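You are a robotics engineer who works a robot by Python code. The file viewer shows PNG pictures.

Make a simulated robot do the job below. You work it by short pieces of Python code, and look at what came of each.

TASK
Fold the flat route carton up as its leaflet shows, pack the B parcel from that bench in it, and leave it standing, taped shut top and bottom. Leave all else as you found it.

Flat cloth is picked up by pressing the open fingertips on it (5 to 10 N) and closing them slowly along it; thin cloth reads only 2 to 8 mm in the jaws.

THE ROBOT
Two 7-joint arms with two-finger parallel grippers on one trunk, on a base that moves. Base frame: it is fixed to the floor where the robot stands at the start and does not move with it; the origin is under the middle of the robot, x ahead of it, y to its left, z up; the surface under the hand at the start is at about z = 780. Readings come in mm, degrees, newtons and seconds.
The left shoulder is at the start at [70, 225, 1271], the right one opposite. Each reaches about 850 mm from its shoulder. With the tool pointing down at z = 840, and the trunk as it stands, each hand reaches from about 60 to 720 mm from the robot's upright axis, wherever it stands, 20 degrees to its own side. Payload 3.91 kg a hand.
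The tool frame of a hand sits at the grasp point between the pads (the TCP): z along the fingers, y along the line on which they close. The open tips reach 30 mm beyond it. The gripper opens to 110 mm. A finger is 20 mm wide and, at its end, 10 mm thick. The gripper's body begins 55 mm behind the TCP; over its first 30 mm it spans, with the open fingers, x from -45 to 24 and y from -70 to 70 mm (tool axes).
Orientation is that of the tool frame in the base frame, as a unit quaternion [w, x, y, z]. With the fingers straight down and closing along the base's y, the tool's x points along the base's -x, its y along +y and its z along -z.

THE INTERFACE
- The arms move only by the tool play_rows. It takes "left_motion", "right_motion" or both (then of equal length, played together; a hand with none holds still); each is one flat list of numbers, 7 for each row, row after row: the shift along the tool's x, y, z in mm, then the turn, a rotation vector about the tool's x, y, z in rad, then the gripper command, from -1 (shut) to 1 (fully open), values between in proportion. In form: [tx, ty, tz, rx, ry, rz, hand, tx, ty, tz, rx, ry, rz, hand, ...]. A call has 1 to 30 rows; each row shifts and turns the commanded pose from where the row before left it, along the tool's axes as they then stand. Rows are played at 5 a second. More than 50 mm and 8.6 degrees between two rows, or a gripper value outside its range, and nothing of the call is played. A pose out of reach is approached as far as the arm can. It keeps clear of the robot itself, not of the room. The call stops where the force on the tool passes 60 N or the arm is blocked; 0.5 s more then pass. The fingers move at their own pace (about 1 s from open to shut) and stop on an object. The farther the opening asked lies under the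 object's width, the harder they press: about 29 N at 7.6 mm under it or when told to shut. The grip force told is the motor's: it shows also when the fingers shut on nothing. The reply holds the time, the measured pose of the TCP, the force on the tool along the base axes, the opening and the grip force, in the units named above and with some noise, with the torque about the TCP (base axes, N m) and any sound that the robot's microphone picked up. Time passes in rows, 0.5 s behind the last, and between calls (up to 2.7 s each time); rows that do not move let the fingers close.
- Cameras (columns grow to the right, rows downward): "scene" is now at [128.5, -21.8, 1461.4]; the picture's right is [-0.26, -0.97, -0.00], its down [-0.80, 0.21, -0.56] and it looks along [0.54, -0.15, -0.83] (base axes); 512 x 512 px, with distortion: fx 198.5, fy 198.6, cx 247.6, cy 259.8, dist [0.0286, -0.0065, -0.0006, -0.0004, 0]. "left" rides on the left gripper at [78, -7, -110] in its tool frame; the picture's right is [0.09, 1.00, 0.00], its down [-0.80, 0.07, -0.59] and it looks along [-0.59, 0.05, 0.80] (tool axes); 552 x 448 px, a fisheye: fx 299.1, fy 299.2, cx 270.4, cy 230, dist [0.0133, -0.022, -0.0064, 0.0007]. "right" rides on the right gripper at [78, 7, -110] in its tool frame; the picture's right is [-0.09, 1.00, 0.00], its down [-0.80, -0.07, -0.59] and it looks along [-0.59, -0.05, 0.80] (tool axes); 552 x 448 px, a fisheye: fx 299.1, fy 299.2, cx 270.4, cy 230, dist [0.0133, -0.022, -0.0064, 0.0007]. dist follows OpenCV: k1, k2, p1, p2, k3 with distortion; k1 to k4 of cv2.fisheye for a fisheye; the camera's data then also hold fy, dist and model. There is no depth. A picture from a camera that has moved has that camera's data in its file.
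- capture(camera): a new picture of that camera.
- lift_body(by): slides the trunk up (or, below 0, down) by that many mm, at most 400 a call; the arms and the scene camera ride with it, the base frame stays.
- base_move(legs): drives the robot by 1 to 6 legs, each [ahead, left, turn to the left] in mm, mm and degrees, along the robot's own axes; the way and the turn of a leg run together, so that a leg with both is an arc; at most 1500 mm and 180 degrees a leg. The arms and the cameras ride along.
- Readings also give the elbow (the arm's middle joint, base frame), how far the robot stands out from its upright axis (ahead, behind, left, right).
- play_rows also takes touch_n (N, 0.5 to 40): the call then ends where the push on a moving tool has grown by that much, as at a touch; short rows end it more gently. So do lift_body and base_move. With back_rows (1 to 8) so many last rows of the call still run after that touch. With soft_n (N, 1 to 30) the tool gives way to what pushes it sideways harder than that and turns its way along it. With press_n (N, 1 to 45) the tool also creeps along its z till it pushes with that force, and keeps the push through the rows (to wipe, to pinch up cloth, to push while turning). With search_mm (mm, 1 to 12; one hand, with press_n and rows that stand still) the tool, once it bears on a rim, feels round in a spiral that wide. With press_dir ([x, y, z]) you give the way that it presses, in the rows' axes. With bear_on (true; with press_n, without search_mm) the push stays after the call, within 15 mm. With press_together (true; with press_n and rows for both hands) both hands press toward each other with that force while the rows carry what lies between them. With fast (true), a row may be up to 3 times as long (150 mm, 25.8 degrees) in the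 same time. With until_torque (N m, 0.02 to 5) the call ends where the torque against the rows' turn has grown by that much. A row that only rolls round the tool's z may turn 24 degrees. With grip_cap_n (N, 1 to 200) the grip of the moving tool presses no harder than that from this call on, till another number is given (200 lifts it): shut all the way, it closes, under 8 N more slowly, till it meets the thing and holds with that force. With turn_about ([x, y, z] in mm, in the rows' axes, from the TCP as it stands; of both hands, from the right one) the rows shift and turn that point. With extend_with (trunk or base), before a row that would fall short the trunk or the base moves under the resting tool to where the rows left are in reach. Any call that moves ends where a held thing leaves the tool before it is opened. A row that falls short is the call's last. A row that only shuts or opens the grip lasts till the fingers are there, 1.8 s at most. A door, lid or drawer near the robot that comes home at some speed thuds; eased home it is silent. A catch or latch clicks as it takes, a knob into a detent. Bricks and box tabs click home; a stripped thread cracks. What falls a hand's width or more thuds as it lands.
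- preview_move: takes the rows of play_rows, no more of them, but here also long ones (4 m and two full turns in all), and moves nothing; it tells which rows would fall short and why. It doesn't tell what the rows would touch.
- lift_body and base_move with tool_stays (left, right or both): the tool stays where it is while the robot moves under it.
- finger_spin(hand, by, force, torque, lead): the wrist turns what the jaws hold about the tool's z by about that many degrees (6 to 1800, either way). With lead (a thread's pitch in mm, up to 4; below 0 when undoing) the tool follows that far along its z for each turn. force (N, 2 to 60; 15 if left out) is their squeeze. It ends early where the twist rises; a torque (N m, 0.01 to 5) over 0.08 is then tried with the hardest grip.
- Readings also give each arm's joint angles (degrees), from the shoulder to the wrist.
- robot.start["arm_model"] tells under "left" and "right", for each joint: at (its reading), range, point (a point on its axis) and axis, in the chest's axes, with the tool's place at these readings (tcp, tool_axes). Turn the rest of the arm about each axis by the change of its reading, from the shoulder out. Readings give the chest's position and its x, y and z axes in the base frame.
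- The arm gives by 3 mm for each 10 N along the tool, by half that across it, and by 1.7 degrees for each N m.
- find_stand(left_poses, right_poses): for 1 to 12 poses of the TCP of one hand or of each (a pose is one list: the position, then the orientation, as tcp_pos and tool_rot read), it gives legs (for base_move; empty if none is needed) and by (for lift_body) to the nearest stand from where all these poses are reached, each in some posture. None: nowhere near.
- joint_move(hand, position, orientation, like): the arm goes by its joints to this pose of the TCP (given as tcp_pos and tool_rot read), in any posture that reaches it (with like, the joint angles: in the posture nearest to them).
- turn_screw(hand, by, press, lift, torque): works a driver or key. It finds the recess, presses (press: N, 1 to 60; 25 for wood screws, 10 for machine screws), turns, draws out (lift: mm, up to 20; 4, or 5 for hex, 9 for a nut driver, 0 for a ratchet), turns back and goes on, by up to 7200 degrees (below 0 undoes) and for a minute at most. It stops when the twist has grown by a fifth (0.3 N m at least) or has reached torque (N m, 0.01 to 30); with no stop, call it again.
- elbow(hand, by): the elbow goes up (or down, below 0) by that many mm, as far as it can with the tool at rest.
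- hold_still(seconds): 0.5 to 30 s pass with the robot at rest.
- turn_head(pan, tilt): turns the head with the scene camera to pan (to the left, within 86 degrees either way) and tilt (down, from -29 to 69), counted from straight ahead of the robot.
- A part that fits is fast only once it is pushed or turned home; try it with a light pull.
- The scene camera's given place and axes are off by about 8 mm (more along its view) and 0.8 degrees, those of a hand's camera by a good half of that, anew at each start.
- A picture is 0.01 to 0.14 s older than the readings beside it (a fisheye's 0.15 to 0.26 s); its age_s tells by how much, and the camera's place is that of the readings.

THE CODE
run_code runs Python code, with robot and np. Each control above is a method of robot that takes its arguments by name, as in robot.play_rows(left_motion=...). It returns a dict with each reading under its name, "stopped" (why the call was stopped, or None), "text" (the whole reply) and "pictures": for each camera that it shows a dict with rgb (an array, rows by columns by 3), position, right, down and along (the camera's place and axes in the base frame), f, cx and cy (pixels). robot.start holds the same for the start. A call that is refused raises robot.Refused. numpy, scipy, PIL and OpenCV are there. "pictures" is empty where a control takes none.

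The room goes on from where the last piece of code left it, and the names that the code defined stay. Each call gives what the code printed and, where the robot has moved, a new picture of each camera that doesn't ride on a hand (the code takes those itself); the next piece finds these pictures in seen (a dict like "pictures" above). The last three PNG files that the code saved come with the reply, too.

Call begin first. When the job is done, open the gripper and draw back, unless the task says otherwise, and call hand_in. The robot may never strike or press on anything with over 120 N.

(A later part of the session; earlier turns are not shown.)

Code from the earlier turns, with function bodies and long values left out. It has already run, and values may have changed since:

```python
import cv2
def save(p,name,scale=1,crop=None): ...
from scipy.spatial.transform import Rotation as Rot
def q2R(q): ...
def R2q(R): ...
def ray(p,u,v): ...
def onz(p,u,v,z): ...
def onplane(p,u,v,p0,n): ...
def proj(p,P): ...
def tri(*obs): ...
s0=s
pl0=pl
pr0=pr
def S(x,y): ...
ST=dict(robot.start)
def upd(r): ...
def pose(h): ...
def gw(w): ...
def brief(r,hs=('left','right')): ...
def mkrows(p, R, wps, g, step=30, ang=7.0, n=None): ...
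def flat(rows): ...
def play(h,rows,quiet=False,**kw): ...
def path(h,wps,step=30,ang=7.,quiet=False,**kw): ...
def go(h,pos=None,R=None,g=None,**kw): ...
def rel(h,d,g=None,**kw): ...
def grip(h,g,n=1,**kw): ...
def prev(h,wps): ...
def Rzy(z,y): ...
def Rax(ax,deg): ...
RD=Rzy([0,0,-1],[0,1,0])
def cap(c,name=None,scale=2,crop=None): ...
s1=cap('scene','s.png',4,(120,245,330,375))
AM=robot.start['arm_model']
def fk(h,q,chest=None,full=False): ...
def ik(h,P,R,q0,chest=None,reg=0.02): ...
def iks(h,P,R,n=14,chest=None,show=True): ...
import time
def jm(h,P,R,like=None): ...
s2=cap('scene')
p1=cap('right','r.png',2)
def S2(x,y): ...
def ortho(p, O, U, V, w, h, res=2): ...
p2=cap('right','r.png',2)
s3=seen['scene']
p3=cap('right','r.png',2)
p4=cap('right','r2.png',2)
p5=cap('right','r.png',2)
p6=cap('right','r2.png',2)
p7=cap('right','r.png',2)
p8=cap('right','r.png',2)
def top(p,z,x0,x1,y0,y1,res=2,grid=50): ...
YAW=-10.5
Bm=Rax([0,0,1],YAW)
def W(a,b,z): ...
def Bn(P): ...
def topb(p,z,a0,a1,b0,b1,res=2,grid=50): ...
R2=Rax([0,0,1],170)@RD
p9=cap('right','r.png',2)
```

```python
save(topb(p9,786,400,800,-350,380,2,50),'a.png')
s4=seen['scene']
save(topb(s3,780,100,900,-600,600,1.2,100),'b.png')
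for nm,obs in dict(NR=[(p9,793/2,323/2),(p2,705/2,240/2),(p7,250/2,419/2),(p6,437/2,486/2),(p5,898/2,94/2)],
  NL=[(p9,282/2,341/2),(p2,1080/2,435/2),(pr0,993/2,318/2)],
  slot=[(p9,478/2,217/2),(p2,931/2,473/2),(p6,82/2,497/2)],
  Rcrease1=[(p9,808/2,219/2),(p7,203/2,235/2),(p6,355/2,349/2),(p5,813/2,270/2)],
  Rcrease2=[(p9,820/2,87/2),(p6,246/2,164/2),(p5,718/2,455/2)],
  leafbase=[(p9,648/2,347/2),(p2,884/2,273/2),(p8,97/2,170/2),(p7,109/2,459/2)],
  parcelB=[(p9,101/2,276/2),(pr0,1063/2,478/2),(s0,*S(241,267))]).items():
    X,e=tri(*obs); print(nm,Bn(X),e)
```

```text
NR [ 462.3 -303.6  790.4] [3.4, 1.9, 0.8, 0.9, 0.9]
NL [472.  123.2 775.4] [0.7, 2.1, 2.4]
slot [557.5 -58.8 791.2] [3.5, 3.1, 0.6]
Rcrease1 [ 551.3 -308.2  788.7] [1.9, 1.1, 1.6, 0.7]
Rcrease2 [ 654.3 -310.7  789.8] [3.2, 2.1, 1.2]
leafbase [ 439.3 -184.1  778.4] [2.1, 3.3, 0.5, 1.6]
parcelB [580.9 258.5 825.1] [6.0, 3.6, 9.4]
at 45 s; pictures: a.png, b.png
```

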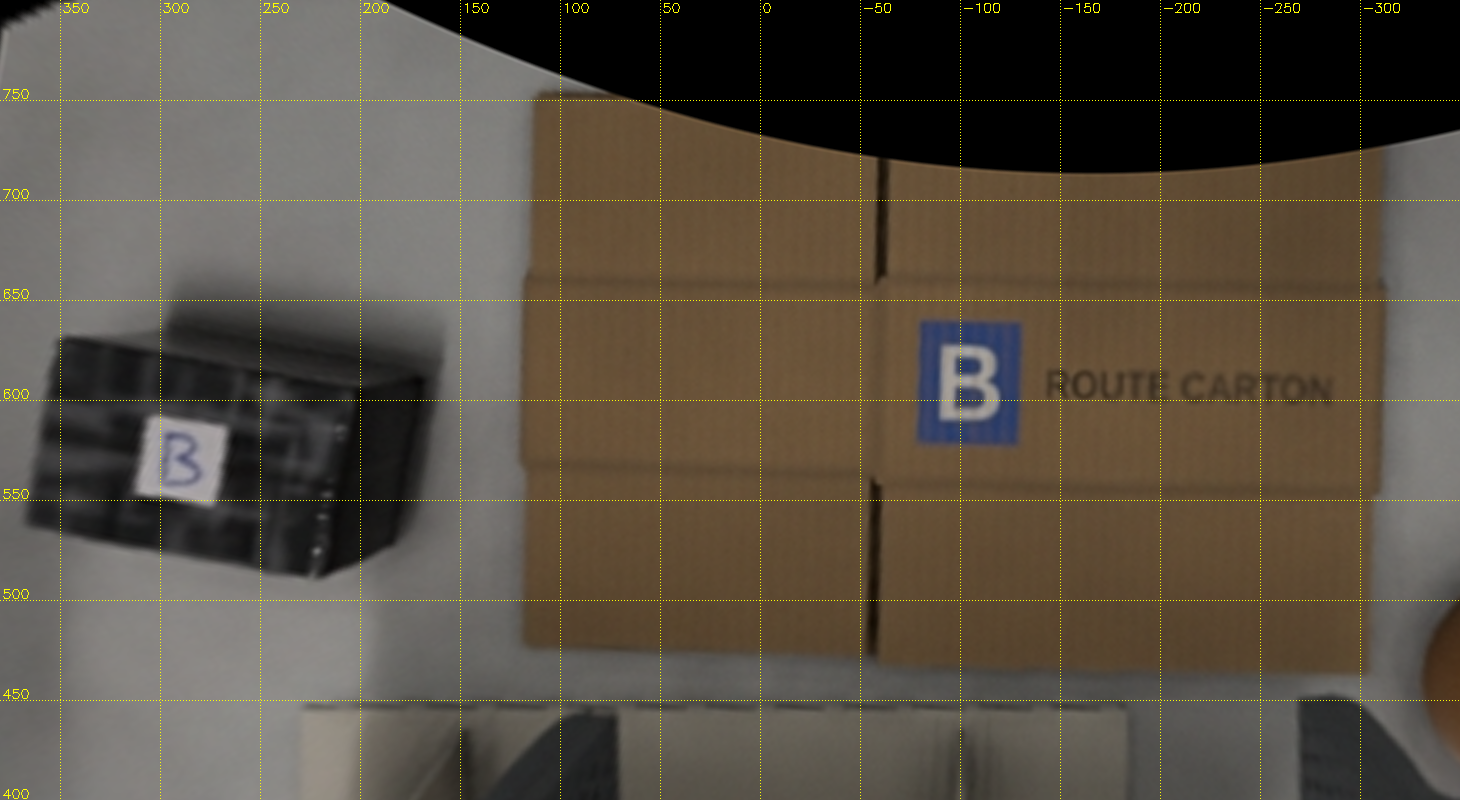

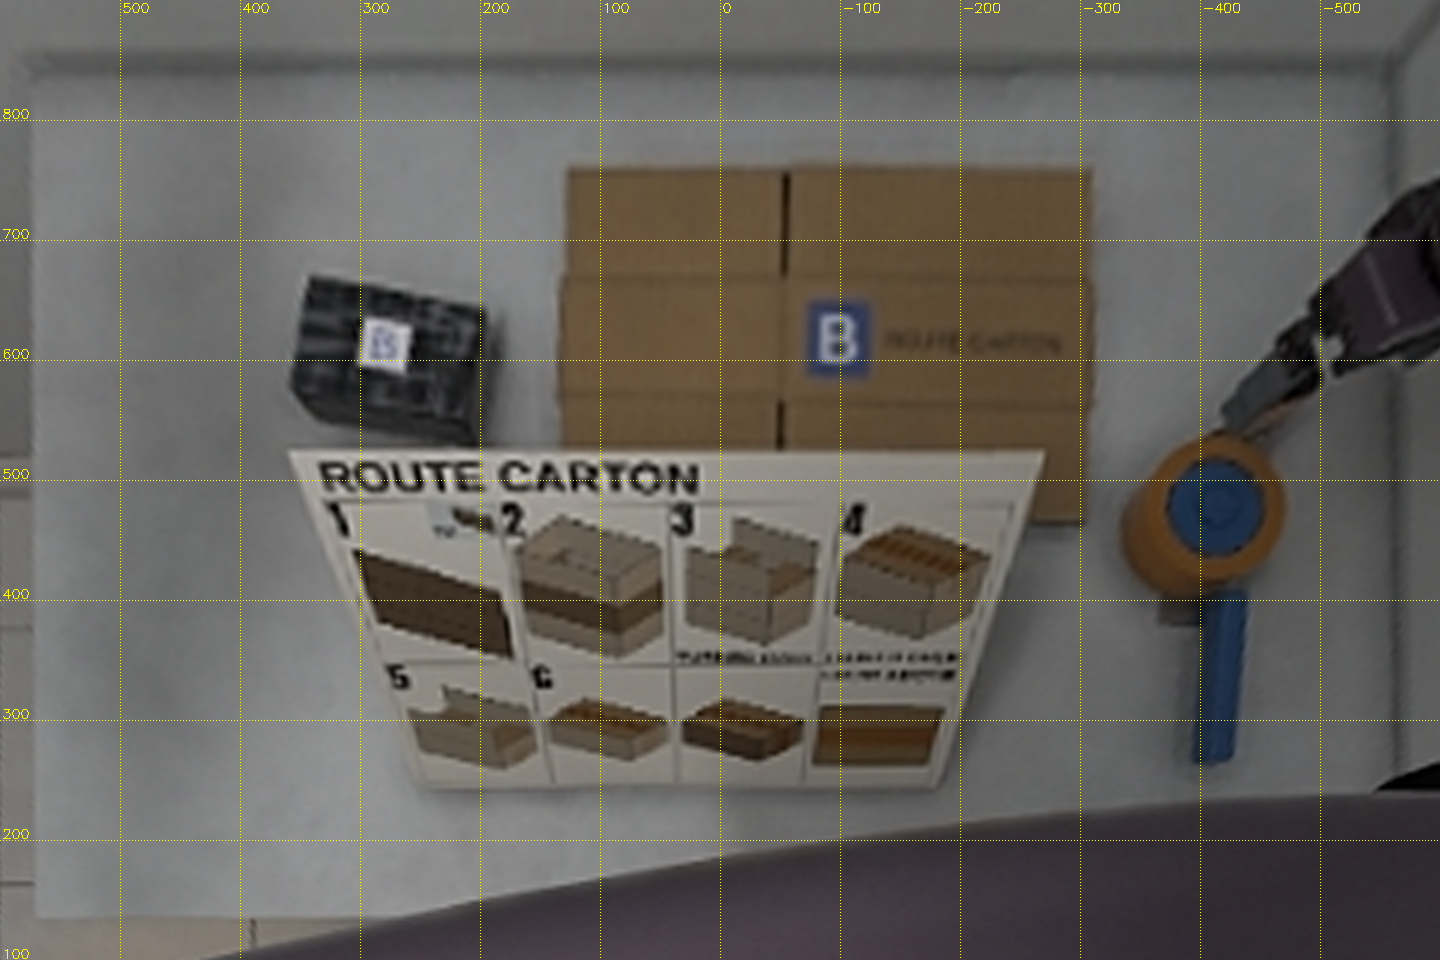

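```python
def robpose():
    x,y,h=ST['robot x, y, heading']; p=Bn([x,y,0]); return p[0],p[1],h-YAW
def base_to(a,b,hd=0.,**kw):
    a0,b0,h0=robpose(); d=Rax([0,0,1],-h0)@np.array([a-a0,b-b0,0])
    legs=[[float(d[0]),float(d[1]),0.]] if abs(hd-h0)<0.4 else [[float(d[0]),float(d[1]),0.],[0.,0.,float(hd-h0)]]
    r=upd(robot.base_move(legs=legs,**kw)); print('base',r['stopped'],np.array(robpose())); return r
def bb(r=None,hs=('left','right')):
    r=r or ST
    t=f"t={r.get('time_s')} stop={r.get('stopped')}"
    for h in hs:
        R=Bm.T@q2R(r[h+'_tool_rot'])
        t+=f"\n {h}: P={Bn(r[h+'_tcp_pos'])} z={np.round(R[:,2],2).tolist()} y={np.round(R[:,1],2).tolist()} F={Bn(r[h+'_force'])} M={np.round(Bn(r[h+'_moment']),2).tolist()} w={r[h+'_grip_width']} gf={r[h+'_gripper_force']} q={np.round(r[h+'_joint angles']).astype(int).tolist()} el={np.round(Bn(r[h+'_elbow'])).astype(int).tolist()}"
    for l in r['text'].split('\n'):
        k=l.split(':')[0]
        if k not in robot.start and k!='stopped' and l.strip() and 'joints allow' not in k: t+='\n  > '+l
    print(t)
brief=bb
r=upd(robot.lift_body(by=100))
base_to(-30,100,0); bb()
r=upd(robot.turn_head(pan=0,tilt=55))
```

```text
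base None [-30.9 103.1   0. ]
t=48.6 stop=None
 left: P=[ 368.7  484.4 1128.6] z=[-0.0, 0.0, -1.0] y=[-0.0, 1.0, 0.0] F=[0.1 0.4 1.5] M=[0.0, 0.03, -0.01] w=109.9 gf=0.0 q=[-28, 117, 14, 116, -65, 14, 129] el=[120, 592, 1504]
 right: P=[ 521.3 -107.2 1208.6] z=[-0.0, -0.0, -1.0] y=[-0.16, -0.99, 0.0] F=[0.4 0.2 0.4] M=[-0.02, 0.01, 0.03] w=109.8 gf=0.0 q=[-65, 146, 66, 83, -84, 21, -34] el=[280, -276, 1493]
at 50 s; pictures: scene
```

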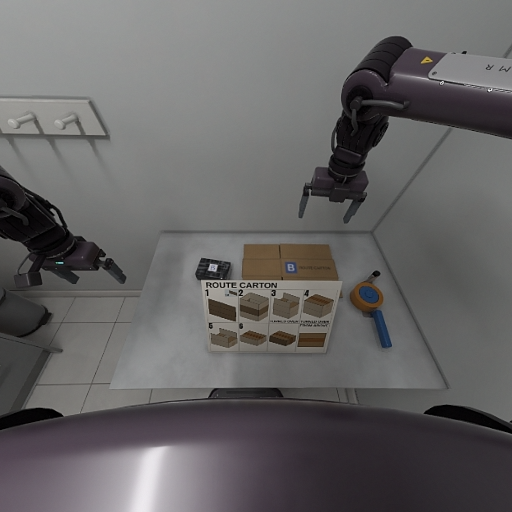

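```python
def pose(h): return Bn(ST[h+'_tcp_pos']),Bm.T@q2R(ST[h+'_tool_rot'])
def tob(p):
    p=dict(p)
    if p.get('bench'): return p
    for k in('position','right','down','along'): p[k]=Bm.T@p[k]
    p['bench']=True; return p
def cap(c,name=None,scale=2,crop=None):
    r=robot.capture(camera=c); p=tob(r['pictures'][c])
    if name: save(p,name,scale,crop)
    return p
def chest_now(da=0,db=0,dz=0): return Bn(ST['chest position'])+[da,db,dz],Bm.T@np.array(ST['chest axes']).T
def chest_at(a,b,z,hd=0): return np.array([a+5,b,z],float),Rax([0,0,1],hd)
def fk(h,q,chest=None,full=False):
    m=AM[h]; R=np.eye(3); t=np.zeros(3); pts=[];axs=[]
    for i in range(7):
        a=np.array(m['axis'][i]);a=a/np.linalg.norm(a);p=np.array(m['point'][i])
        pts.append(R@p+t);axs.append(R@a)
        th=np.radians(q[i]-m['at'][i]);K=np.array([[0,-a[2],a[1]],[a[2],0,-a[0]],[-a[1],a[0],0]])
        Ri=np.eye(3)+np.sin(th)*K+(1-np.cos(th))*K@K
        t=R@(p-Ri@p)+t; R=R@Ri
    P=R@np.array(m['tcp'])+t; T=R@np.array(m['tool_axes']).T
    c,C=chest if chest is not None else chest_now()
    if full: return C@P+c,C@T,[C@x+c for x in pts],[C@x for x in axs]
    return C@P+c,C@T
def jm(h,P,R,like=None):
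    kw={} if like is None else {'like':[float(x) for x in like]}
    r=upd(robot.joint_move(hand=h,position=[float(x) for x in Bm@np.array(P,float)],orientation=[float(x) for x in R2q(Bm@R)],**kw)); bb(r,(h,)); return r
def lift(by,**kw):
    r=upd(robot.lift_body(by=float(by),**kw)); print('lift',r['stopped'],ST['chest position'][2]); return r
def trunk_to(z,**kw): return lift(z-ST['chest position'][2],**kw)
s0,s1,s2,s3,p1,p2,p3,p4,p5,p6,p7,p8,p9,pr0,pl0=[tob(x) for x in (s0,s1,s2,s3,p1,p2,p3,p4,p5,p6,p7,p8,p9,pr0,pl0)]
s5=cap('scene')
print(pose('left'),fk('left',ST['left_joint angles'])[0])
print('TR',tri((s2,*S2(893,87)),(p1,254/2,343/2),(pr0,846/2,262/2)))
print('TL',tri((s2,*S2(86,79)),(p9,71/2,634/2),(s0,*S(142,306))))
ZL=np.array([-0.5,0,-0.866])
for y in ([0.866,0,-0.5],[-0.866,0,0.5]):
    Rg=Rzy(ZL,y); print(y,'x',Rg[:,0]); o=iks('left',(385,33,1020),Rg,n=20)
```

```text
(array([ 367.6,  484.2, 1129.2]), array([[-1., -0., -0.],
       [-0.,  1.,  0.],
       [ 0.,  0., -1.]])) [ 366.3  483.5 1131.8]
TR (array([ 400.7, -183.9, 1039.2]), [2.1, 0.5, 1.6])
TL (array([ 398.2,  246.5, 1041.4]), [6.0, 9.7, 3.8])
[0.866, 0, -0.5] x [0. 1. 0.]
6 [  94.9  -16.7 -133.6   58.6  -58.5   55.5   77.8] elbow [ 325.1  229.1 1401.6]
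6 [  95.4  -16.8 -134.3   59.2  -56.9   56.    79. ] elbow [ 324.9  228.9 1403.8]
1 [  84.8  -16.1 -117.5   45.9  -83.    40.6   58.5] elbow [ 323.   228.9 1356.2]
1 [  84.8  -16.1 -117.5   45.9  -83.    40.6   58.5] elbow [ 323.   228.9 1356.2]
1 [  84.8  -16.1 -117.5   45.9  -83.    40.6   58.5] elbow [ 323.   228.9 1356.2]
1 [  84.8  -16.1 -117.5   45.9  -83.    40.6   58.5] elbow [ 323.   228.9 1356.2]
1 [  84.8  -16.1 -117.5   45.9  -83.    40.6   58.5] elbow [ 323.   229.  1356.2]
1 [  84.8  -16.1 -117.5   45.9  -83.    40.6   58.4] elbow [ 323.   228.8 1356.2]
[-0.866, 0, 0.5] x [-0. -1.  0.]
4 [ 100.9  -18.1 -142.8   65.   -37.1   60.4  -85.8] elbow [ 321.1  224.4 1428.3]
2 [  85.5  -16.1 -118.7   46.7  -81.8   41.9 -120.6] elbow [ 323.4  229.1 1359. ]
2 [ 102.1  -18.7 -145.1   66.1  -31.4   61.2  -81.6] elbow [ 319.6  222.3 1433.8]
1 [ 102.6  -18.9 -146.    66.5  -29.2   61.5  -79.9] elbow [ 318.9  221.4 1435.7]
1 [ 102.6  -18.9 -146.    66.5  -29.2   61.5  -79.9] elbow [ 318.9  221.4 1435.6]
1 [  84.8  -16.1 -117.5   45.9  -83.    40.6 -121.5] elbow [ 323.1  229.1 1356.2]
at 50 s; pictures: none, as the robot has not moved
```

```python
LO,HI=np.array(AM['left']['range']).T
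MID=(LO+HI)/2;HALF=(HI-LO)/2
def jac(h,q,chest):
    P,T,pts,axs=fk(h,q,chest,True)
    J=np.array([np.r_[np.cross(a,P-p),a*300] for a,p in zip(axs,pts)]).T*np.pi/180
    return P,T,J,pts
def ikf(h,P,R,q0,chest=None,it=40,centre=0.5):
    if chest is None: chest=chest_now()
    q=np.array(q0,float)
    for i in range(it):
        p,T,J,pts=jac(h,q,chest)
        e=np.r_[P-p,Rot.from_matrix(R@T.T).as_rotvec()*300]
        ne=np.linalg.norm(e)
        if ne>100: e*=100/ne
        Jp=J.T@np.linalg.inv(J@J.T+0.05*np.eye(6))
        m=np.minimum(q-LO,HI-q); gr=-np.sign(q-MID)*np.exp(-m/15)*20*centre
        if i>it-5: gr*=0
        dq=Jp@e+(np.eye(7)-Jp@J)@gr
        dq*=min(1,20/max(np.abs(dq).max(),1e-9))
        q=np.clip(q+dq,LO,HI)
    p,T,J,pts=jac(h,q,chest)
    return q,np.linalg.norm(np.r_[P-p,Rot.from_matrix(R@T.T).as_rotvec()*300]),pts
def marg(q): return np.min(np.minimum(q-LO,HI-q))
SEEDS=[[20,10,0,90,0,-90,0],[60,40,-70,90,-50,-40,50],[100,50,-110,100,-60,0,90],[-30,120,10,110,-55,15,100],[20,30,-30,100,0,-30,0],[100,20,-120,70,-30,40,-60],[20,10,0,90,0,-90,130],[20,10,0,90,0,-90,-130],[-30,120,10,110,-55,15,-100],[60,40,-70,90,-50,-40,-100]]
def iks(h,P,R,chest=None,show=True,seeds=SEEDS):
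    out=[]
    for s in seeds:
        q,e,pts=ikf(h,np.array(P,float),R,s,chest)
        if e<2 and not any(np.abs(q-o[1]).max()<12 for o in out): out.append((marg(q),q,pts[3]))
    out.sort(key=lambda x:-x[0])
    if show:
        for m,q,el in out[:5]: print('  m',round(m),np.round(q).astype(int),'elbow',np.round(el).astype(int))
    return out
t=time.time()
NL=np.array([0.866,0,-0.5])
for h,bs in(('left',(0,)),('right',(103,200,300))):
  for b in bs:
    for z in (1290,1440):
      for tilt in (0,20 if h=='right' else -20):
        zz=ZL*np.cos(np.radians(tilt))+np.array([0,1,0])*np.sin(np.radians(tilt))
        o=iks(h,(385,33,1015),Rzy(zz,NL),chest_at(-30,b,z),show=False)+iks(h,(385,33,1015),Rzy(zz,-NL),chest_at(-30,b,z),show=False)
        o.sort(key=lambda x:-x[0])
        print(h,b,z,tilt,[(round(m),np.round(q).astype(int).tolist()) for m,q,el in o[:2]])
print(time.time()-t)
```

```text
left 0 1290 0 [(18, [111, 4, -129, 84, -64, 54, 75]), (17, [112, 4, -130, 84, -61, 55, -104])]
left 0 1290 -20 [(26, [105, 24, -121, 93, -53, 47, -100]), (25, [101, 25, -115, 92, -59, 44, 77])]
left 0 1440 0 [(17, [87, 0, -128, 64, -67, 40, 64]), (17, [88, -1, -130, 66, -64, 42, -114])]
left 0 1440 -20 [(26, [84, 17, -121, 76, -51, 37, -112]), (23, [79, 19, -112, 74, -61, 32, 62])]
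right 103 1290 0 [(17, [112, 10, -130, 88, -65, 52, 71]), (16, [113, 9, -131, 88, -63, 53, -108])]
right 103 1290 20 [(25, [106, 29, -122, 95, -56, 47, -105]), (23, [103, 30, -117, 94, -61, 45, 72])]
right 103 1440 0 [(17, [89, 5, -130, 70, -65, 39, -117]), (17, [87, 6, -128, 69, -67, 38, 62])]
right 103 1440 20 [(25, [85, 22, -122, 78, -53, 37, -116]), (22, [80, 24, -113, 76, -62, 33, 59])]
right 200 1290 0 [(13, [114, 22, -134, 93, -71, 48, 59]), (12, [115, 22, -135, 93, -70, 48, -121])]
right 200 1290 20 [(20, [109, 40, -127, 96, -64, 48, -121]), (18, [108, 40, -125, 95, -66, 47, 58])]
right 200 1440 0 [(16, [90, 19, -131, 76, -67, 35, -126]), (15, [89, 20, -129, 75, -69, 33, 52])]
right 200 1440 20 [(23, [86, 34, -124, 79, -58, 38, -128]), (20, [82, 35, -118, 78, -64, 35, 48])]
right 300 1290 0 [(7, [116, 33, -140, 92, -77, 44, -137]), (6, [116, 33, -140, 91, -78, 44, 43])]
right 300 1290 20 [(10, [113, 47, -135, 90, -74, 50, -140]), (9, [112, 47, -134, 90, -75, 49, 40])]
right 300 1440 0 [(13, [91, 30, -133, 75, -71, 32, -140]), (11, [89, 31, -131, 75, -73, 31, 39])]
right 300 1440 20 [(18, [88, 41, -129, 74, -63, 42, -143]), (16, [85, 42, -124, 73, -68, 40, 34])]
9.855489015579224
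at 50 s; pictures: none, as the robot has not moved
```

```python
Rp=Rzy([0.5,0.1,-0.85],[-1,0.0,0]); 
for y in ([0,1,0],[-1,0,0],[0,-1,0],[1,0,0]):
    Rp=Rzy([0.55,0.0,-0.83],y); print(y); o=iks('right',(540,-170,1120),Rp)
zz=ZL*np.cos(np.radians(15))-np.array([0,1,0])*np.sin(np.radians(15))
Rg=Rzy(zz,-NL)
o=iks('left',np.array([400,33,1040])-zz*90+[0,80,0],Rg)
```

```text
[0, 1, 0]
  m 29 [  91   62 -100  107  -55  -25  128] elbow [ 199 -378 1392]
  m 23 [ 15   0   0 108  44 -90 -43] elbow [ 140 -122 1108]
  m 19 [ 13  -4   9 111   2 -89 -12] elbow [ 126 -106 1104]
  m 19 [ 62  61 -64 105 -65 -32 120] elbow [ 189 -376 1325]
  m 17 [ 16  -6  19 109 -38 -90  18] elbow [ 141  -95 1109]
[-1, 0, 0]
  m 31 [  96   62 -107  107  -53  -23   40] elbow [ 202 -376 1404]
  m 23 [ 74  63 -79 106 -61 -29  34] elbow [ 193 -379 1354]
  m 21 [  13   -2    6  110   16  -89 -112] elbow [ 128 -111 1104]
  m 17 [ 15  -6  19 109 -35 -90 -74] elbow [ 139  -96 1108]
  m 16 [ 54  59 -53 105 -68 -35  28] elbow [ 186 -371 1303]
[0, -1, 0]
  m 32 [  99   61 -111  107  -52  -23  -49] elbow [ 203 -375 1412]
  m 27 [ 85  63 -92 107 -57 -26 -54] elbow [ 197 -379 1377]
  m 23 [ 15   0   0 108  43 -90 138] elbow [ 140 -122 1108]
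  m 19 [ 63  62 -66 105 -65 -32 -59] elbow [ 189 -376 1328]
  m 16 [  19   -7   24  107  -57  -91 -147] elbow [ 156  -93 1115]
[1, 0, 0]
  m 33 [ 102   61 -114  107  -51  -22 -139] elbow [ 204 -374 1418]
  m 26 [  83   63  -90  106  -58  -27 -144] elbow [ 196 -379 1372]
  m 22 [ 14  -1   1 109  36 -90  53] elbow [ 136 -119 1106]
  m 18 [ 13  -5  14 110 -15 -89  91] elbow [ 129 -100 1105]
  m 16 [ 18  -7  23 107 -52 -90 119] elbow [ 152  -93 1113]
  m 19 [ 107   10 -128   74  -56   58 -108] elbow [ 330  367 1464]
at 50 s; pictures: none, as the robot has not moved
```

```python
try: jm('right',(540,-170,1130),Rzy([0.55,0.0,-0.83],[0,1,0]),[15,0,0,108,20,-90,-20])
except robot.Refused as e: print('refused',e)
try: jm('left',(450,180,1160),Rg,[107,25,-125,80,-56,55,-108])
except robot.Refused as e: print('refused',e)
```

```text
t=55.5 stop=None
 right: P=[ 539.9 -170.  1130.8] z=[0.55, -0.0, -0.84] y=[0.0, 1.0, -0.0] F=[-0.2  0.1  0.8] M=[0.03, 0.03, 0.0] w=109.8 gf=0.1 q=[14, -2, 5, 112, 16, -91, -21] el=[129, -117, 1101]
t=61.1 stop=None
 left: P=[ 450.6  178.3 1161. ] z=[-0.48, -0.26, -0.84] y=[-0.87, 0.0, 0.5] F=[ 0.4 -0.5 -0.4] M=[-0.02, -0.03, 0.01] w=109.9 gf=0.1 q=[114, 16, -130, 78, -63, 62, -115] el=[309, 390, 1494]
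at 61 s; pictures: scene
```

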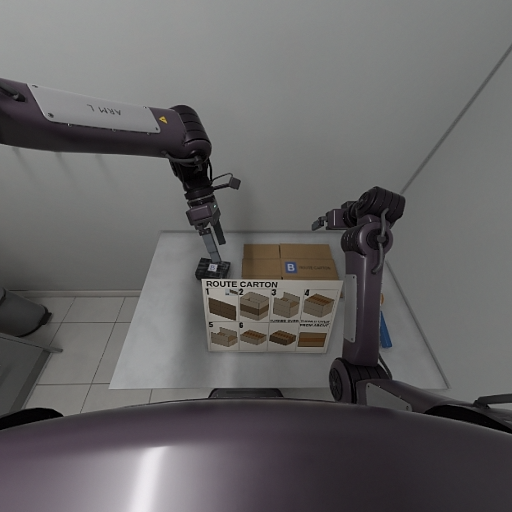

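```python
go('right',(540,-270,1200))
base_to(-30,35,0)
E=np.array([399.5,31,1040.])
go('left',E-zz*70,Rg)
q1=cap('left','l.png',2)
print(proj(q1,[E,E+[0,100,0],E-[0,100,0]])*2)
```

```text
t=62.6 stop=None
 right: P=[ 540.4 -270.8 1199.7] z=[0.55, 0.0, -0.83] y=[0.0, 1.0, 0.01] F=[-0.7  0.1  0.6] M=[-0.05, 0.02, 0.0] w=109.8 gf=0.0 q=[26, 2, 18, 109, 21, -103, -38] el=[190, -142, 1130]
base None [-31.5  33.7   0.1]
t=65.4 stop=None
 left: P=[ 432.6   52.8 1097.5] z=[-0.49, -0.26, -0.83] y=[-0.86, 0.01, 0.5] F=[-0.5  0.5  0.5] M=[-0.02, -0.01, -0.02] w=109.9 gf=0.1 q=[104, 11, -124, 76, -58, 53, -107] el=[333, 301, 1449]
[[541.1 315.6]
 [519.1 581.4]
 [567.7  17.1]]
at 65 s; pictures: scene, l.png
```

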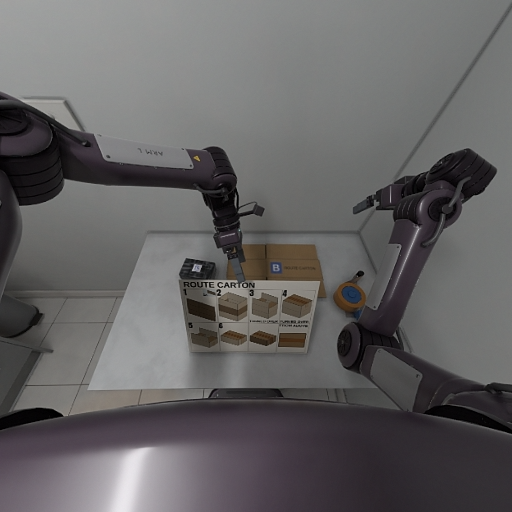

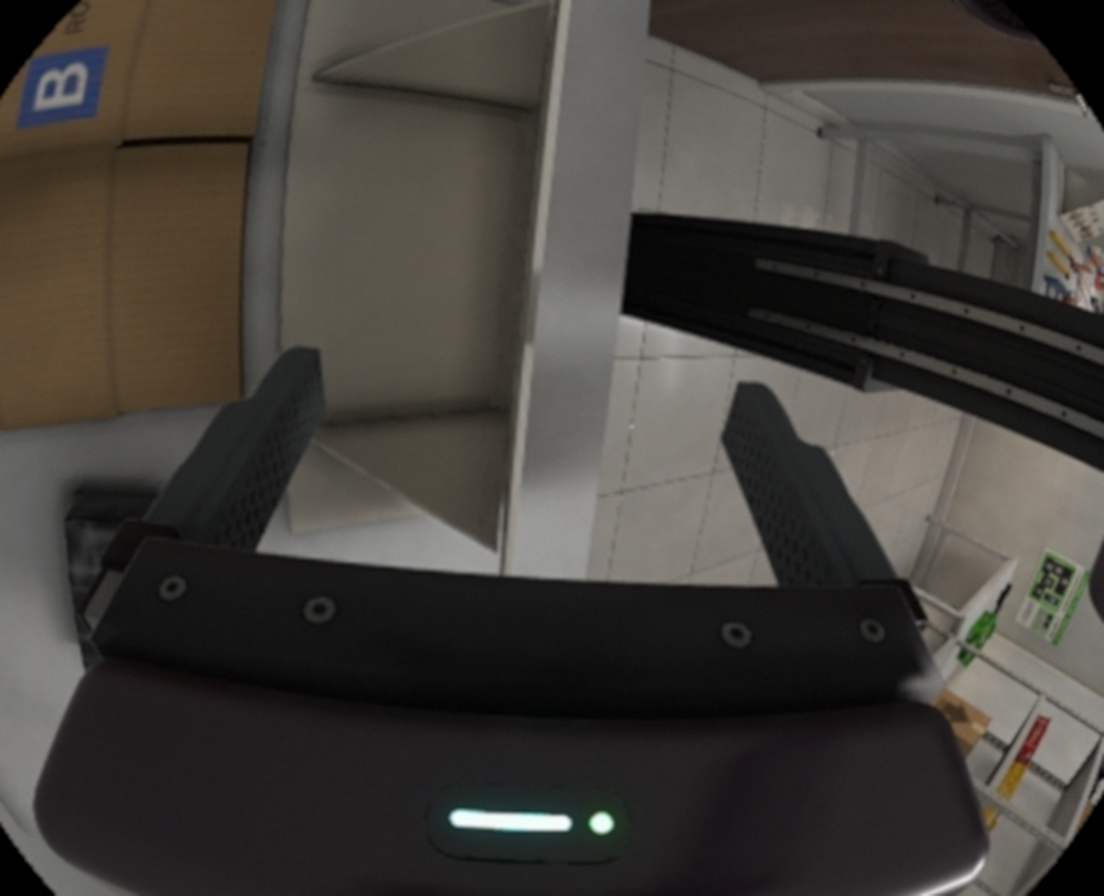

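```python
LG=E+zz*20+NL*1.0
go('left',LG,Rg,g=gw(40),step=15,touch_n=6)
grip('left',-1,2)
leaf_pose=pose('left')
rel('left',(0,0,15),step=3,touch_n=12)
r=upd(robot.hold_still(seconds=0.6)); bb(r,('left',))
```

```text
t=69.4 stop=None
 left: P=[ 390.9   23.9 1022.2] z=[-0.48, -0.26, -0.84] y=[-0.87, -0.0, 0.5] F=[ 0.1 -0.3  0.1] M=[0.0, -0.02, 0.0] w=40.0 gf=0.1 q=[94, 10, -123, 79, -52, 42, -102] el=[341, 296, 1398]
t=70.6 stop=None
 left: P=[ 390.9   25.1 1024.3] z=[-0.48, -0.26, -0.84] y=[-0.87, 0.0, 0.5] F=[-0.9  0.2  1.8] M=[-0.15, 0.07, -0.16] w=2.9 gf=28.8 q=[94, 10, -123, 78, -52, 42, -103] el=[342, 293, 1399]
  > left_mean force: [-0.06, 0.18, 0.7]
  > right_mean force: [-0.19, 0.4, -0.02]
t=72.1 stop=None
 left: P=[ 391.5   24.1 1038.9] z=[-0.48, -0.26, -0.84] y=[-0.87, -0.0, 0.49] F=[-0.1  0.1 -2.5] M=[0.01, -0.12, -0.01] w=2.9 gf=29.4 q=[95, 11, -122, 80, -53, 42, -102] el=[338, 299, 1409]
t=72.7 stop=None
 left: P=[ 391.5   24.1 1039.1] z=[-0.48, -0.26, -0.84] y=[-0.87, -0.0, 0.49] F=[-0.2 -0.3 -3.2] M=[-0.01, -0.18, 0.0] w=2.9 gf=29.3 q=[96, 11, -122, 80, -53, 42, -102] el=[338, 299, 1409]
  > left_mean force: [-0.07, -0.26, -2.72]
  > right_mean force: [-0.28, -0.49, 0.0]
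at 73 s; pictures: scene
```

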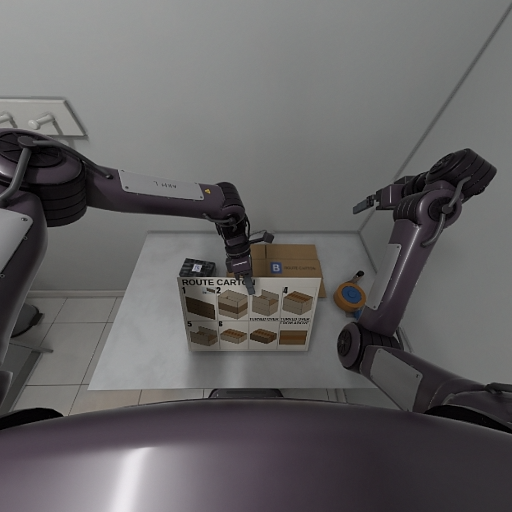

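```python
go('left',leaf_pose[0]+[0,0,90],leaf_pose[1],step=15)
base_to(-30,290,0)
p,R=pose('left'); Rz90=Rax([0,0,1],90)
prev('left',[((430,340,p[2]),Rax([0,0,1],45)@R),((480,450,p[2]),Rz90@R),((600,495,p[2]),None),((600,495,1020),None)])
```

```text
t=74.3 stop=None
 left: P=[ 390.1   25.2 1113.8] z=[-0.48, -0.27, -0.84] y=[-0.87, -0.0, 0.5] F=[-0.2 -0.2 -2.6] M=[0.04, -0.11, 0.01] w=2.9 gf=28.9 q=[103, 14, -117, 86, -58, 47, -99] el=[329, 317, 1450]
base None [-23.3 289.8   0. ]
every row is in reach
at 77 s; pictures: scene
```

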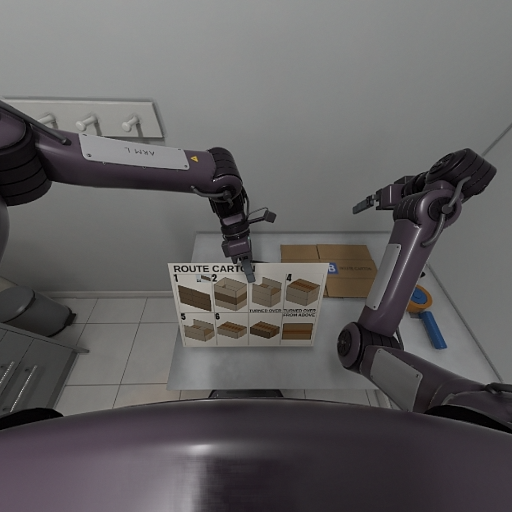

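```python
Rl2=Rz90@leaf_pose[1]
path('left',[((430,340,1113),Rax([0,0,1],45)@leaf_pose[1]),((480,450,1113),Rl2),((590,495,1113),None)],step=20,ang=5)
s=cap('scene'); save(topb(s,780,100,900,-400,700,1.2,100),'b.png') if False else None
def topb(p,z,a0,a1,b0,b1,res=2,grid=50):
    p=tob(p); return top(p,z,a0,a1,b0,b1,res,grid)
save(topb(s,780,100,900,-400,700,1.2,100),'b.png')
```

```text
t=82.0 stop=None
 left: P=[ 589.6  496.1 1113.8] z=[0.27, -0.48, -0.84] y=[-0.0, -0.87, 0.5] F=[-1.  -0.7 -3.3] M=[0.14, -0.02, -0.02] w=2.9 gf=28.9 q=[94, 50, -105, 83, -47, 18, -47] el=[250, 731, 1397]
at 82 s; pictures: scene, b.png
```

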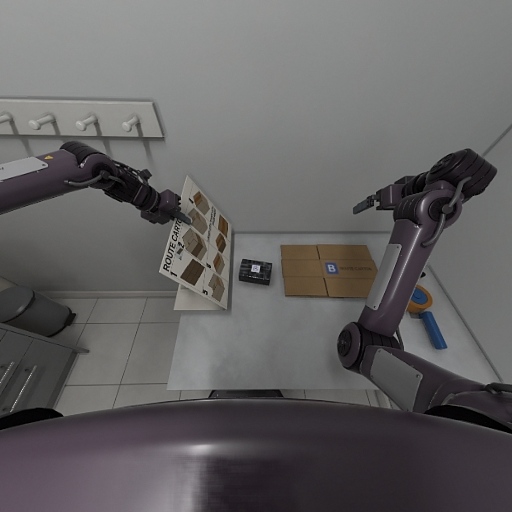

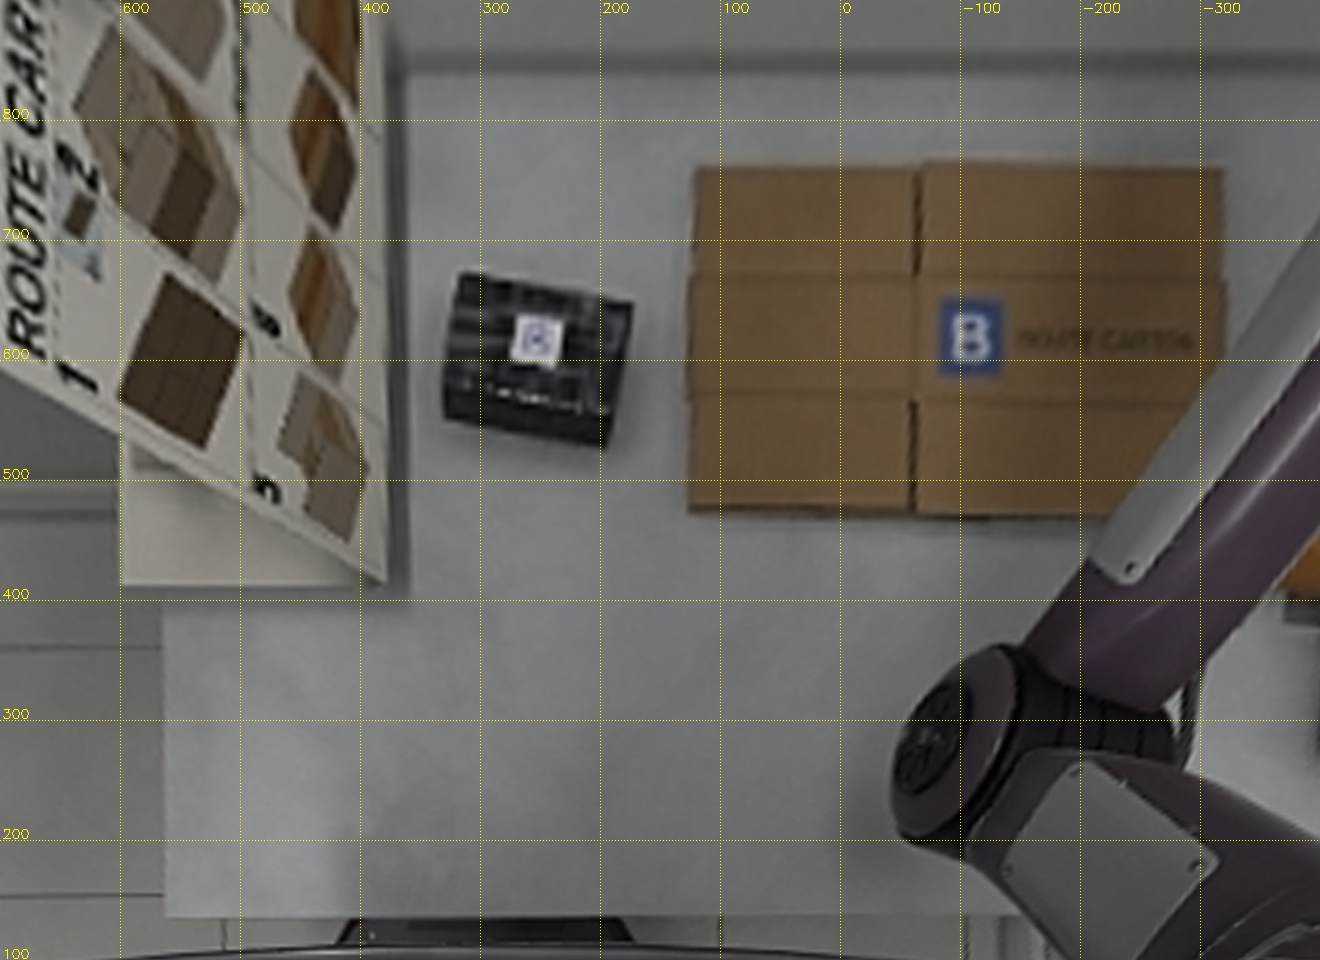

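```python
go('left',(590,488,1040),Rl2,step=20)
go('left',(590,488,1015),Rl2,step=3,touch_n=3)
leaf_put=pose('left')
grip('left',gw(50),2)
p,R=pose('left'); go('left',p-R[:,2]*90,step=20)
```

```text
t=83.4 stop=None
 left: P=[ 590.8  488.7 1039.4] z=[0.26, -0.49, -0.84] y=[-0.0, -0.87, 0.5] F=[-0.8  0.5 -2.8] M=[0.13, -0.02, 0.0] w=2.9 gf=29.8 q=[85, 46, -106, 77, -40, 17, -50] el=[264, 719, 1366]
t=85.5 stop=stopped in row 8 (left hand): the force on the tool changed by as much as was asked; the commanded pose now lies on the row's line, as far along as the tool got
 left: P=[ 588.8  487.5 1024.7] z=[0.26, -0.48, -0.83] y=[-0.01, -0.87, 0.5] F=[ 1.2  0.2 -1.9] M=[0.19, -0.21, 0.01] w=2.9 gf=29.0 q=[83, 46, -106, 76, -38, 16, -51] el=[263, 713, 1357]
  > stopped in row 8 (left hand): the force on the tool changed by as much as was asked; the commanded pose now lies on the row's line, as far along as the tool got
t=86.7 stop=None
 left: P=[ 589.5  486.4 1022.7] z=[0.27, -0.48, -0.84] y=[0.0, -0.87, 0.5] F=[ 1.  -0.1 -0.6] M=[-0.03, 0.05, 0.0] w=49.9 gf=0.0 q=[83, 46, -106, 76, -38, 16, -51] el=[265, 713, 1358]
  > left_mean force: [-0.04, -0.05, -0.48]
  > right_mean force: [-0.03, 0.2, -0.22]
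t=88.3 stop=None
 left: P=[ 564.5  530.  1099.2] z=[0.27, -0.48, -0.84] y=[0.0, -0.87, 0.5] F=[-0.4  0.  -0.1] M=[0.01, 0.0, -0.03] w=49.9 gf=0.1 q=[91, 57, -104, 86, -47, 18, -51] el=[222, 753, 1389]
at 88 s; pictures: scene
```

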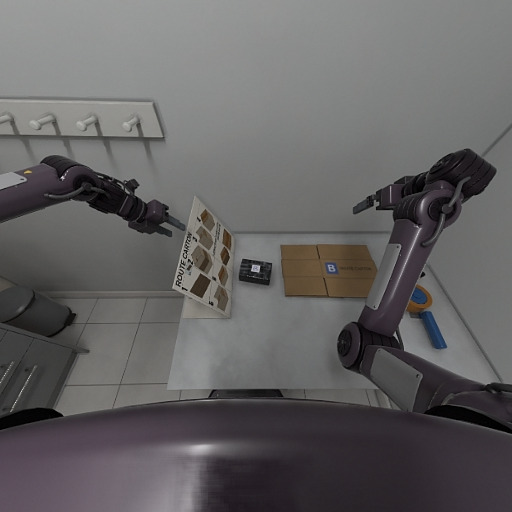

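```python
Rpk=Rzy([0,0,-1],[-1,0,0])   # tool x = -b ; camera on the right
print(Rpk[:,0])
path('left',[((520,480,1160),None),((560,300,1120),Rpk,1.0)])
base_to(-20,120,0)
go('left',(585,250,960),Rpk)
q2=cap('left','l.png',2)
```

```text
[-0. -1. -0.]
t=93.3 stop=None
 left: P=[ 560.5  300.5 1121.3] z=[0.0, -0.0, -1.0] y=[-1.0, 0.01, -0.0] F=[0.2 0.9 0.2] M=[-0.03, -0.01, 0.02] w=109.6 gf=0.2 q=[107, -3, -127, 60, -64, 33, -115] el=[332, 484, 1467]
base None [-26.4 113.3   0. ]
t=97.4 stop=None
 left: P=[585.9 250.9 960.7] z=[-0.0, -0.0, -1.0] y=[-1.0, -0.0, 0.0] F=[-1.  -0.1  0.5] M=[-0.01, -0.0, 0.0] w=109.6 gf=0.0 q=[86, 7, -128, 47, -57, 21, -132] el=[342, 361, 1360]
at 97 s; pictures: scene, l.png
```

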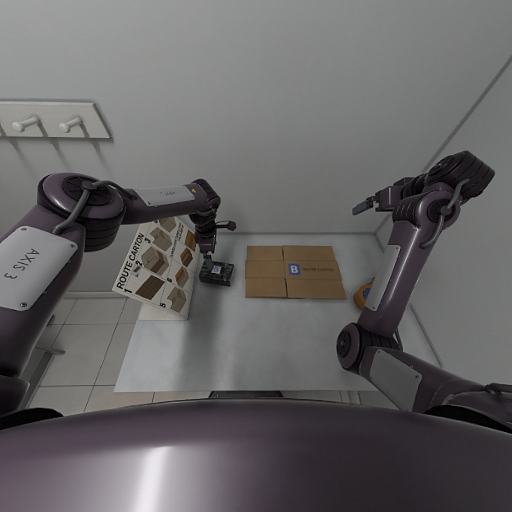

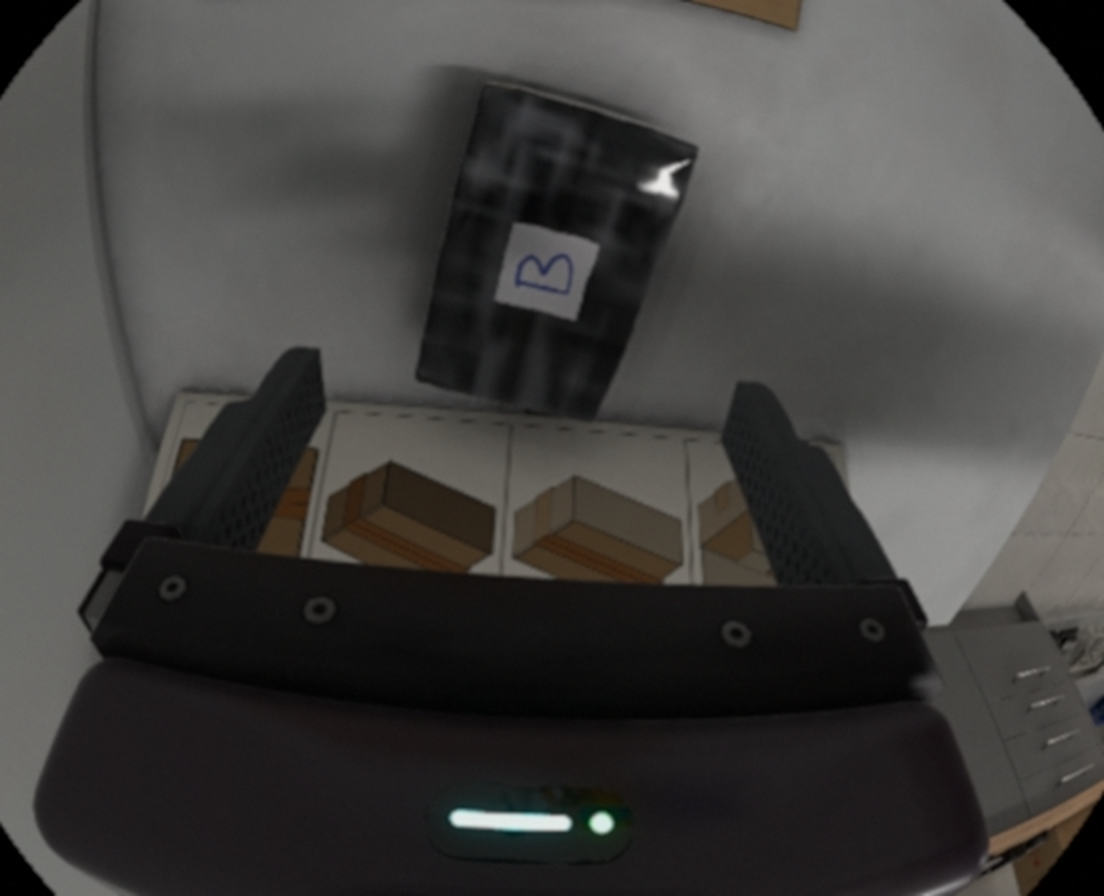

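```python
s=tob(seen['scene'])
print(tri((q2,547/2,272/2),(p9,101/2,276/2),(s,218,270)))
print(tri((q2,485/2,84/2),(p9,160/2,214/2)),tri((q2,696/2,150/2),(p9,173/2,322/2)),tri((q2,417/2,377/2),(p9,45/2,231/2)),tri((q2,596/2,418/2),(p9,60/2,322/2)))
for z in (825,832):
    C=np.array([onz(q2,u/2,v/2,z) for u,v in [(485,84),(696,150),(596,418),(417,377)]]);print(C,C.mean(0),[np.linalg.norm(C[i]-C[i-1]) for i in range(4)])
d=(C[0]-C[1])+(C[3]-C[2]);print(np.degrees(np.arctan2(d[1],d[0])))
```

```text
(array([581.5, 250.9, 827.8]), [3.1, 3.3, 0.4])
(array([614. , 175.3, 822.8]), [1.6, 1.6]) (array([526.3, 192.8, 822.6]), [2.7, 2.7]) (array([636.6, 306.2, 826.1]), [3.8, 3.8]) (array([550.6, 325.5, 822.7]), [2.5, 2.5])
[[615.4 175.7 825. ]
 [529.7 192.8 825. ]
 [553.4 324.6 825. ]
 [640.3 309.2 825. ]] [584.7 250.6 825. ] [np.float64(135.87465951270403), np.float64(87.36801721995744), np.float64(133.9147675291769), np.float64(88.21456277499796)]
[[614.8 175.6 832. ]
 [531.6 192.3 832. ]
 [554.6 320.3 832. ]
 [638.9 305.3 832. ]] [585.  248.4 832. ] [np.float64(131.99885422913056), np.float64(84.87585698955932), np.float64(130.09486788490537), np.float64(85.69825495338023)]
-10.69682719939883
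at 97 s; pictures: none, as the robot has not moved
```

```python
Rpk2=Rax([0,0,1],-10.7)@Rpk
go('left',(584,250,1000),Rpk2)
trunk_to(1270)
bb()
go('left',(584,250,815),Rpk2,step=10,touch_n=6)
grip('left',-1,2)
rel('left',(0,0,90),step=15)
r=upd(robot.hold_still(seconds=0.6)); bb(r,('left',))
```

```text
t=98.3 stop=None
 left: P=[ 582.9  250.4 1000.2] z=[0.01, -0.0, -1.0] y=[-0.98, 0.19, -0.01] F=[ 0.1 -0.6  0.2] M=[-0.01, 0.01, 0.02] w=109.6 gf=0.1 q=[92, 10, -128, 56, -58, 22, -139] el=[344, 378, 1395]
lift None 1270.2
t=100.3 stop=None
 left: P=[583.4 249.4 876.3] z=[0.01, -0.0, -1.0] y=[-0.98, 0.18, -0.01] F=[-0.1 -0.4  0.1] M=[0.02, 0.0, 0.0] w=109.6 gf=0.0 q=[93, 10, -128, 56, -58, 22, -139] el=[344, 376, 1268]
 right: P=[ 545.6 -254.9 1076.1] z=[0.55, 0.0, -0.83] y=[0.0, 1.0, 0.0] F=[-0.  -0.5  0.5] M=[0.0, 0.03, 0.01] w=109.8 gf=0.0 q=[26, 2, 18, 109, 21, -103, -38] el=[196, -127, 1008]
t=103.5 stop=None
 left: P=[583.7 250.3 814.7] z=[-0.0, 0.0, -1.0] y=[-0.98, 0.19, 0.0] F=[ 0.2  0.1 -0.6] M=[-0.0, 0.02, 0.01] w=109.6 gf=0.1 q=[84, 5, -132, 45, -53, 24, -141] el=[344, 352, 1224]
t=104.9 stop=None
 left: P=[583.  250.3 817. ] z=[-0.0, 0.0, -1.0] y=[-0.98, 0.19, 0.0] F=[ 0.1 -0.2 -0.5] M=[0.16, -0.07, -0.05] w=91.5 gf=29.0 q=[84, 5, -132, 45, -53, 24, -141] el=[345, 353, 1226]
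  > left_mean force: [0.13, -0.07, 0.12]
  > right_mean force: [0.17, -0.06, 0.03]
t=106.7 stop=None
 left: P=[584.5 250.6 905.6] z=[-0.01, 0.0, -1.0] y=[-0.98, 0.19, 0.01] F=[ 0.7  0.1 -3.5] M=[0.01, -0.05, 0.03] w=91.5 gf=28.6 q=[96, 10, -128, 58, -60, 24, -139] el=[344, 381, 1288]
t=107.3 stop=None
 left: P=[584.5 250.6 905.5] z=[-0.01, 0.0, -1.0] y=[-0.98, 0.19, 0.01] F=[-0.6 -0.3 -3.4] M=[0.01, -0.01, -0.04] w=91.5 gf=28.5 q=[96, 10, -128, 58, -60, 24, -139] el=[345, 383, 1288]
  > left_mean force: [0.1, 0.19, -3.29]
  > right_mean force: [-0.4, 0.17, 0.03]
at 107 s; pictures: scene
```

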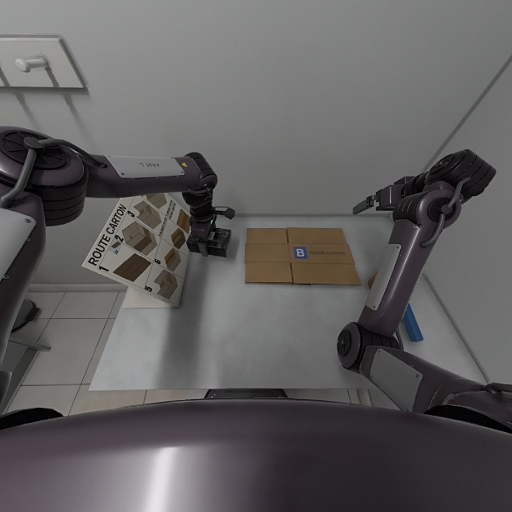

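```python
prev('left',[((400,270,905),Rpk),((250,330,905),None),((245,430,905),None),((245,430,812),None)])
```

```text
every row is in reach
at 107 s; pictures: scene
```

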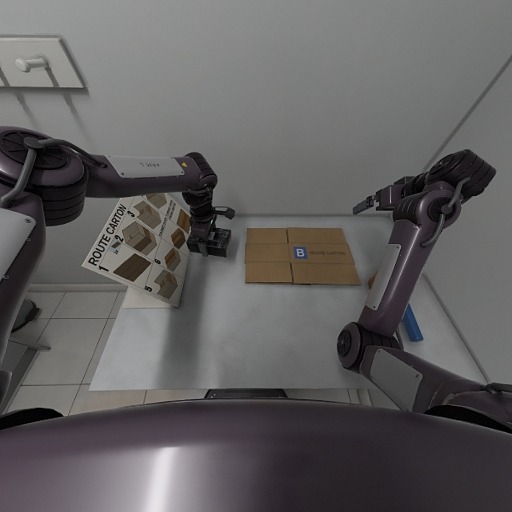

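```python
path('left',[((400,270,905),Rpk),((250,330,905),None),((245,430,905),None),((245,430,835),None)],step=25)
go('left',(245,430,805),Rpk,step=3,touch_n=3)
parcel_pose=pose('left')
grip('left',1,2)
rel('left',(0,0,100))
```

```text
t=112.9 stop=None
 left: P=[245.1 427.1 834.3] z=[0.0, 0.0, -1.0] y=[-1.0, -0.01, -0.0] F=[-0.6  0.4 -3.4] M=[0.03, -0.0, 0.0] w=91.5 gf=28.7 q=[85, 81, -126, 128, -56, -24, -140] el=[107, 635, 1248]
t=115.0 stop=stopped in row 8 (left hand): the force on the tool changed by as much as was asked; the commanded pose now lies on the row's line, as far along as the tool got
 left: P=[244.9 430.9 815.1] z=[-0.0, -0.0, -1.0] y=[-1.0, -0.0, 0.0] F=[-0.1 -0.2 -3.9] M=[0.03, 0.01, 0.0] w=91.5 gf=29.0 q=[82, 79, -127, 124, -52, -25, -143] el=[115, 636, 1242]
  > stopped in row 8 (left hand): the force on the tool changed by as much as was asked; the commanded pose now lies on the row's line, as far along as the tool got
t=116.0 stop=None
 left: P=[244.8 430.4 815.4] z=[-0.0, -0.0, -1.0] y=[-1.0, -0.0, 0.0] F=[ 0.6 -0.9  0.8] M=[0.02, -0.03, 0.03] w=109.5 gf=0.1 q=[82, 79, -127, 124, -52, -25, -143] el=[116, 633, 1245]
  > left_mean force: [0.15, 0.14, -1.02]
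  > right_mean force: [-0.14, 0.12, 0.24]
t=117.4 stop=None
 left: P=[244.9 431.7 917.2] z=[-0.0, -0.0, -1.0] y=[-1.0, -0.0, 0.0] F=[ 0.7 -0.2 -0.1] M=[-0.03, -0.01, 0.0] w=109.5 gf=0.1 q=[93, 90, -115, 138, -74, -16, -134] el=[65, 643, 1259]
at 117 s; pictures: scene
```

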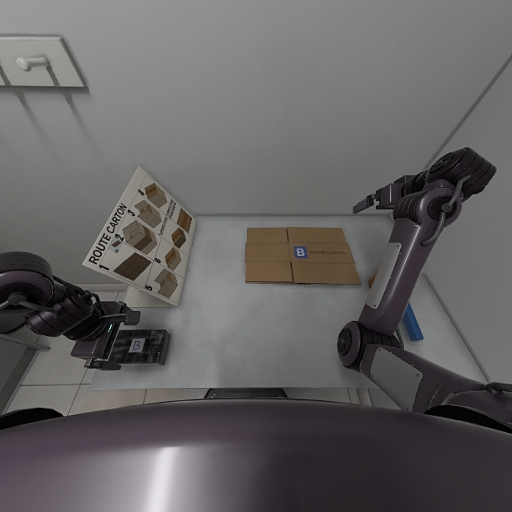

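```python
def Rpt(az,el,cam='up',roll=0):
    # tool z points along azimuth az (deg from +a, to the left), el degrees below level; camera up by default
    z=np.array([np.cos(np.radians(az))*np.cos(np.radians(el)),np.sin(np.radians(az))*np.cos(np.radians(el)),-np.sin(np.radians(el))])
    y=np.array([np.sin(np.radians(az)),-np.cos(np.radians(az)),0.])
    return Rzy(z,y)@Rax([0,0,1],roll)
print(Rpt(-90,40))
path('left',[((260,280,950),None),((400,220,950),None)])
base_to(-10,-40,0)
RA=Rpt(-90,42)
prev('left',[((560,150,900),RA),((605,143,805),RA)])
RC=Rzy([0,0,-1],[0,1,0])
prev('right',[((605,-330,900),RC),((605,-330,810),RC),((605,-130,980),RC)])
bb()
```

```text
[[ 0.  -1.   0. ]
 [-0.6 -0.  -0.8]
 [ 0.8  0.  -0.6]]
t=120.9 stop=None
 left: P=[397.7 218.6 950.5] z=[-0.0, 0.0, -1.0] y=[-1.0, 0.0, 0.0] F=[ 0.7  0.3 -1.2] M=[-0.0, -0.04, 0.01] w=109.5 gf=0.1 q=[101, 30, -113, 110, -71, 3, -101] el=[312, 477, 1308]
base None [ -5.4 -39.4  -0.1]
every row is in reach
right hand would fall short: row 1, 3 (row 1: the arm would meet the robot's body; short by 133.0 mm and 23.0 degrees; another posture of the arm reaches the last pose; with extend_with the robot looks for a place from which the rows are in reach)
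t=123.0 stop=None
 left: P=[414.7  66.  949.5] z=[-0.0, 0.0, -1.0] y=[-1.0, 0.0, 0.0] F=[-0.   1.3  0.1] M=[0.03, -0.0, 0.01] w=109.5 gf=0.1 q=[101, 30, -113, 110, -71, 3, -101] el=[330, 321, 1310]
 right: P=[ 562.9 -409.  1074.7] z=[0.55, 0.0, -0.83] y=[0.0, 1.0, 0.0] F=[-0.4  0.2  0.6] M=[-0.01, -0.02, 0.01] w=109.8 gf=0.1 q=[27, 3, 18, 109, 21, -104, -38] el=[216, -280, 1005]
at 123 s; pictures: scene
```

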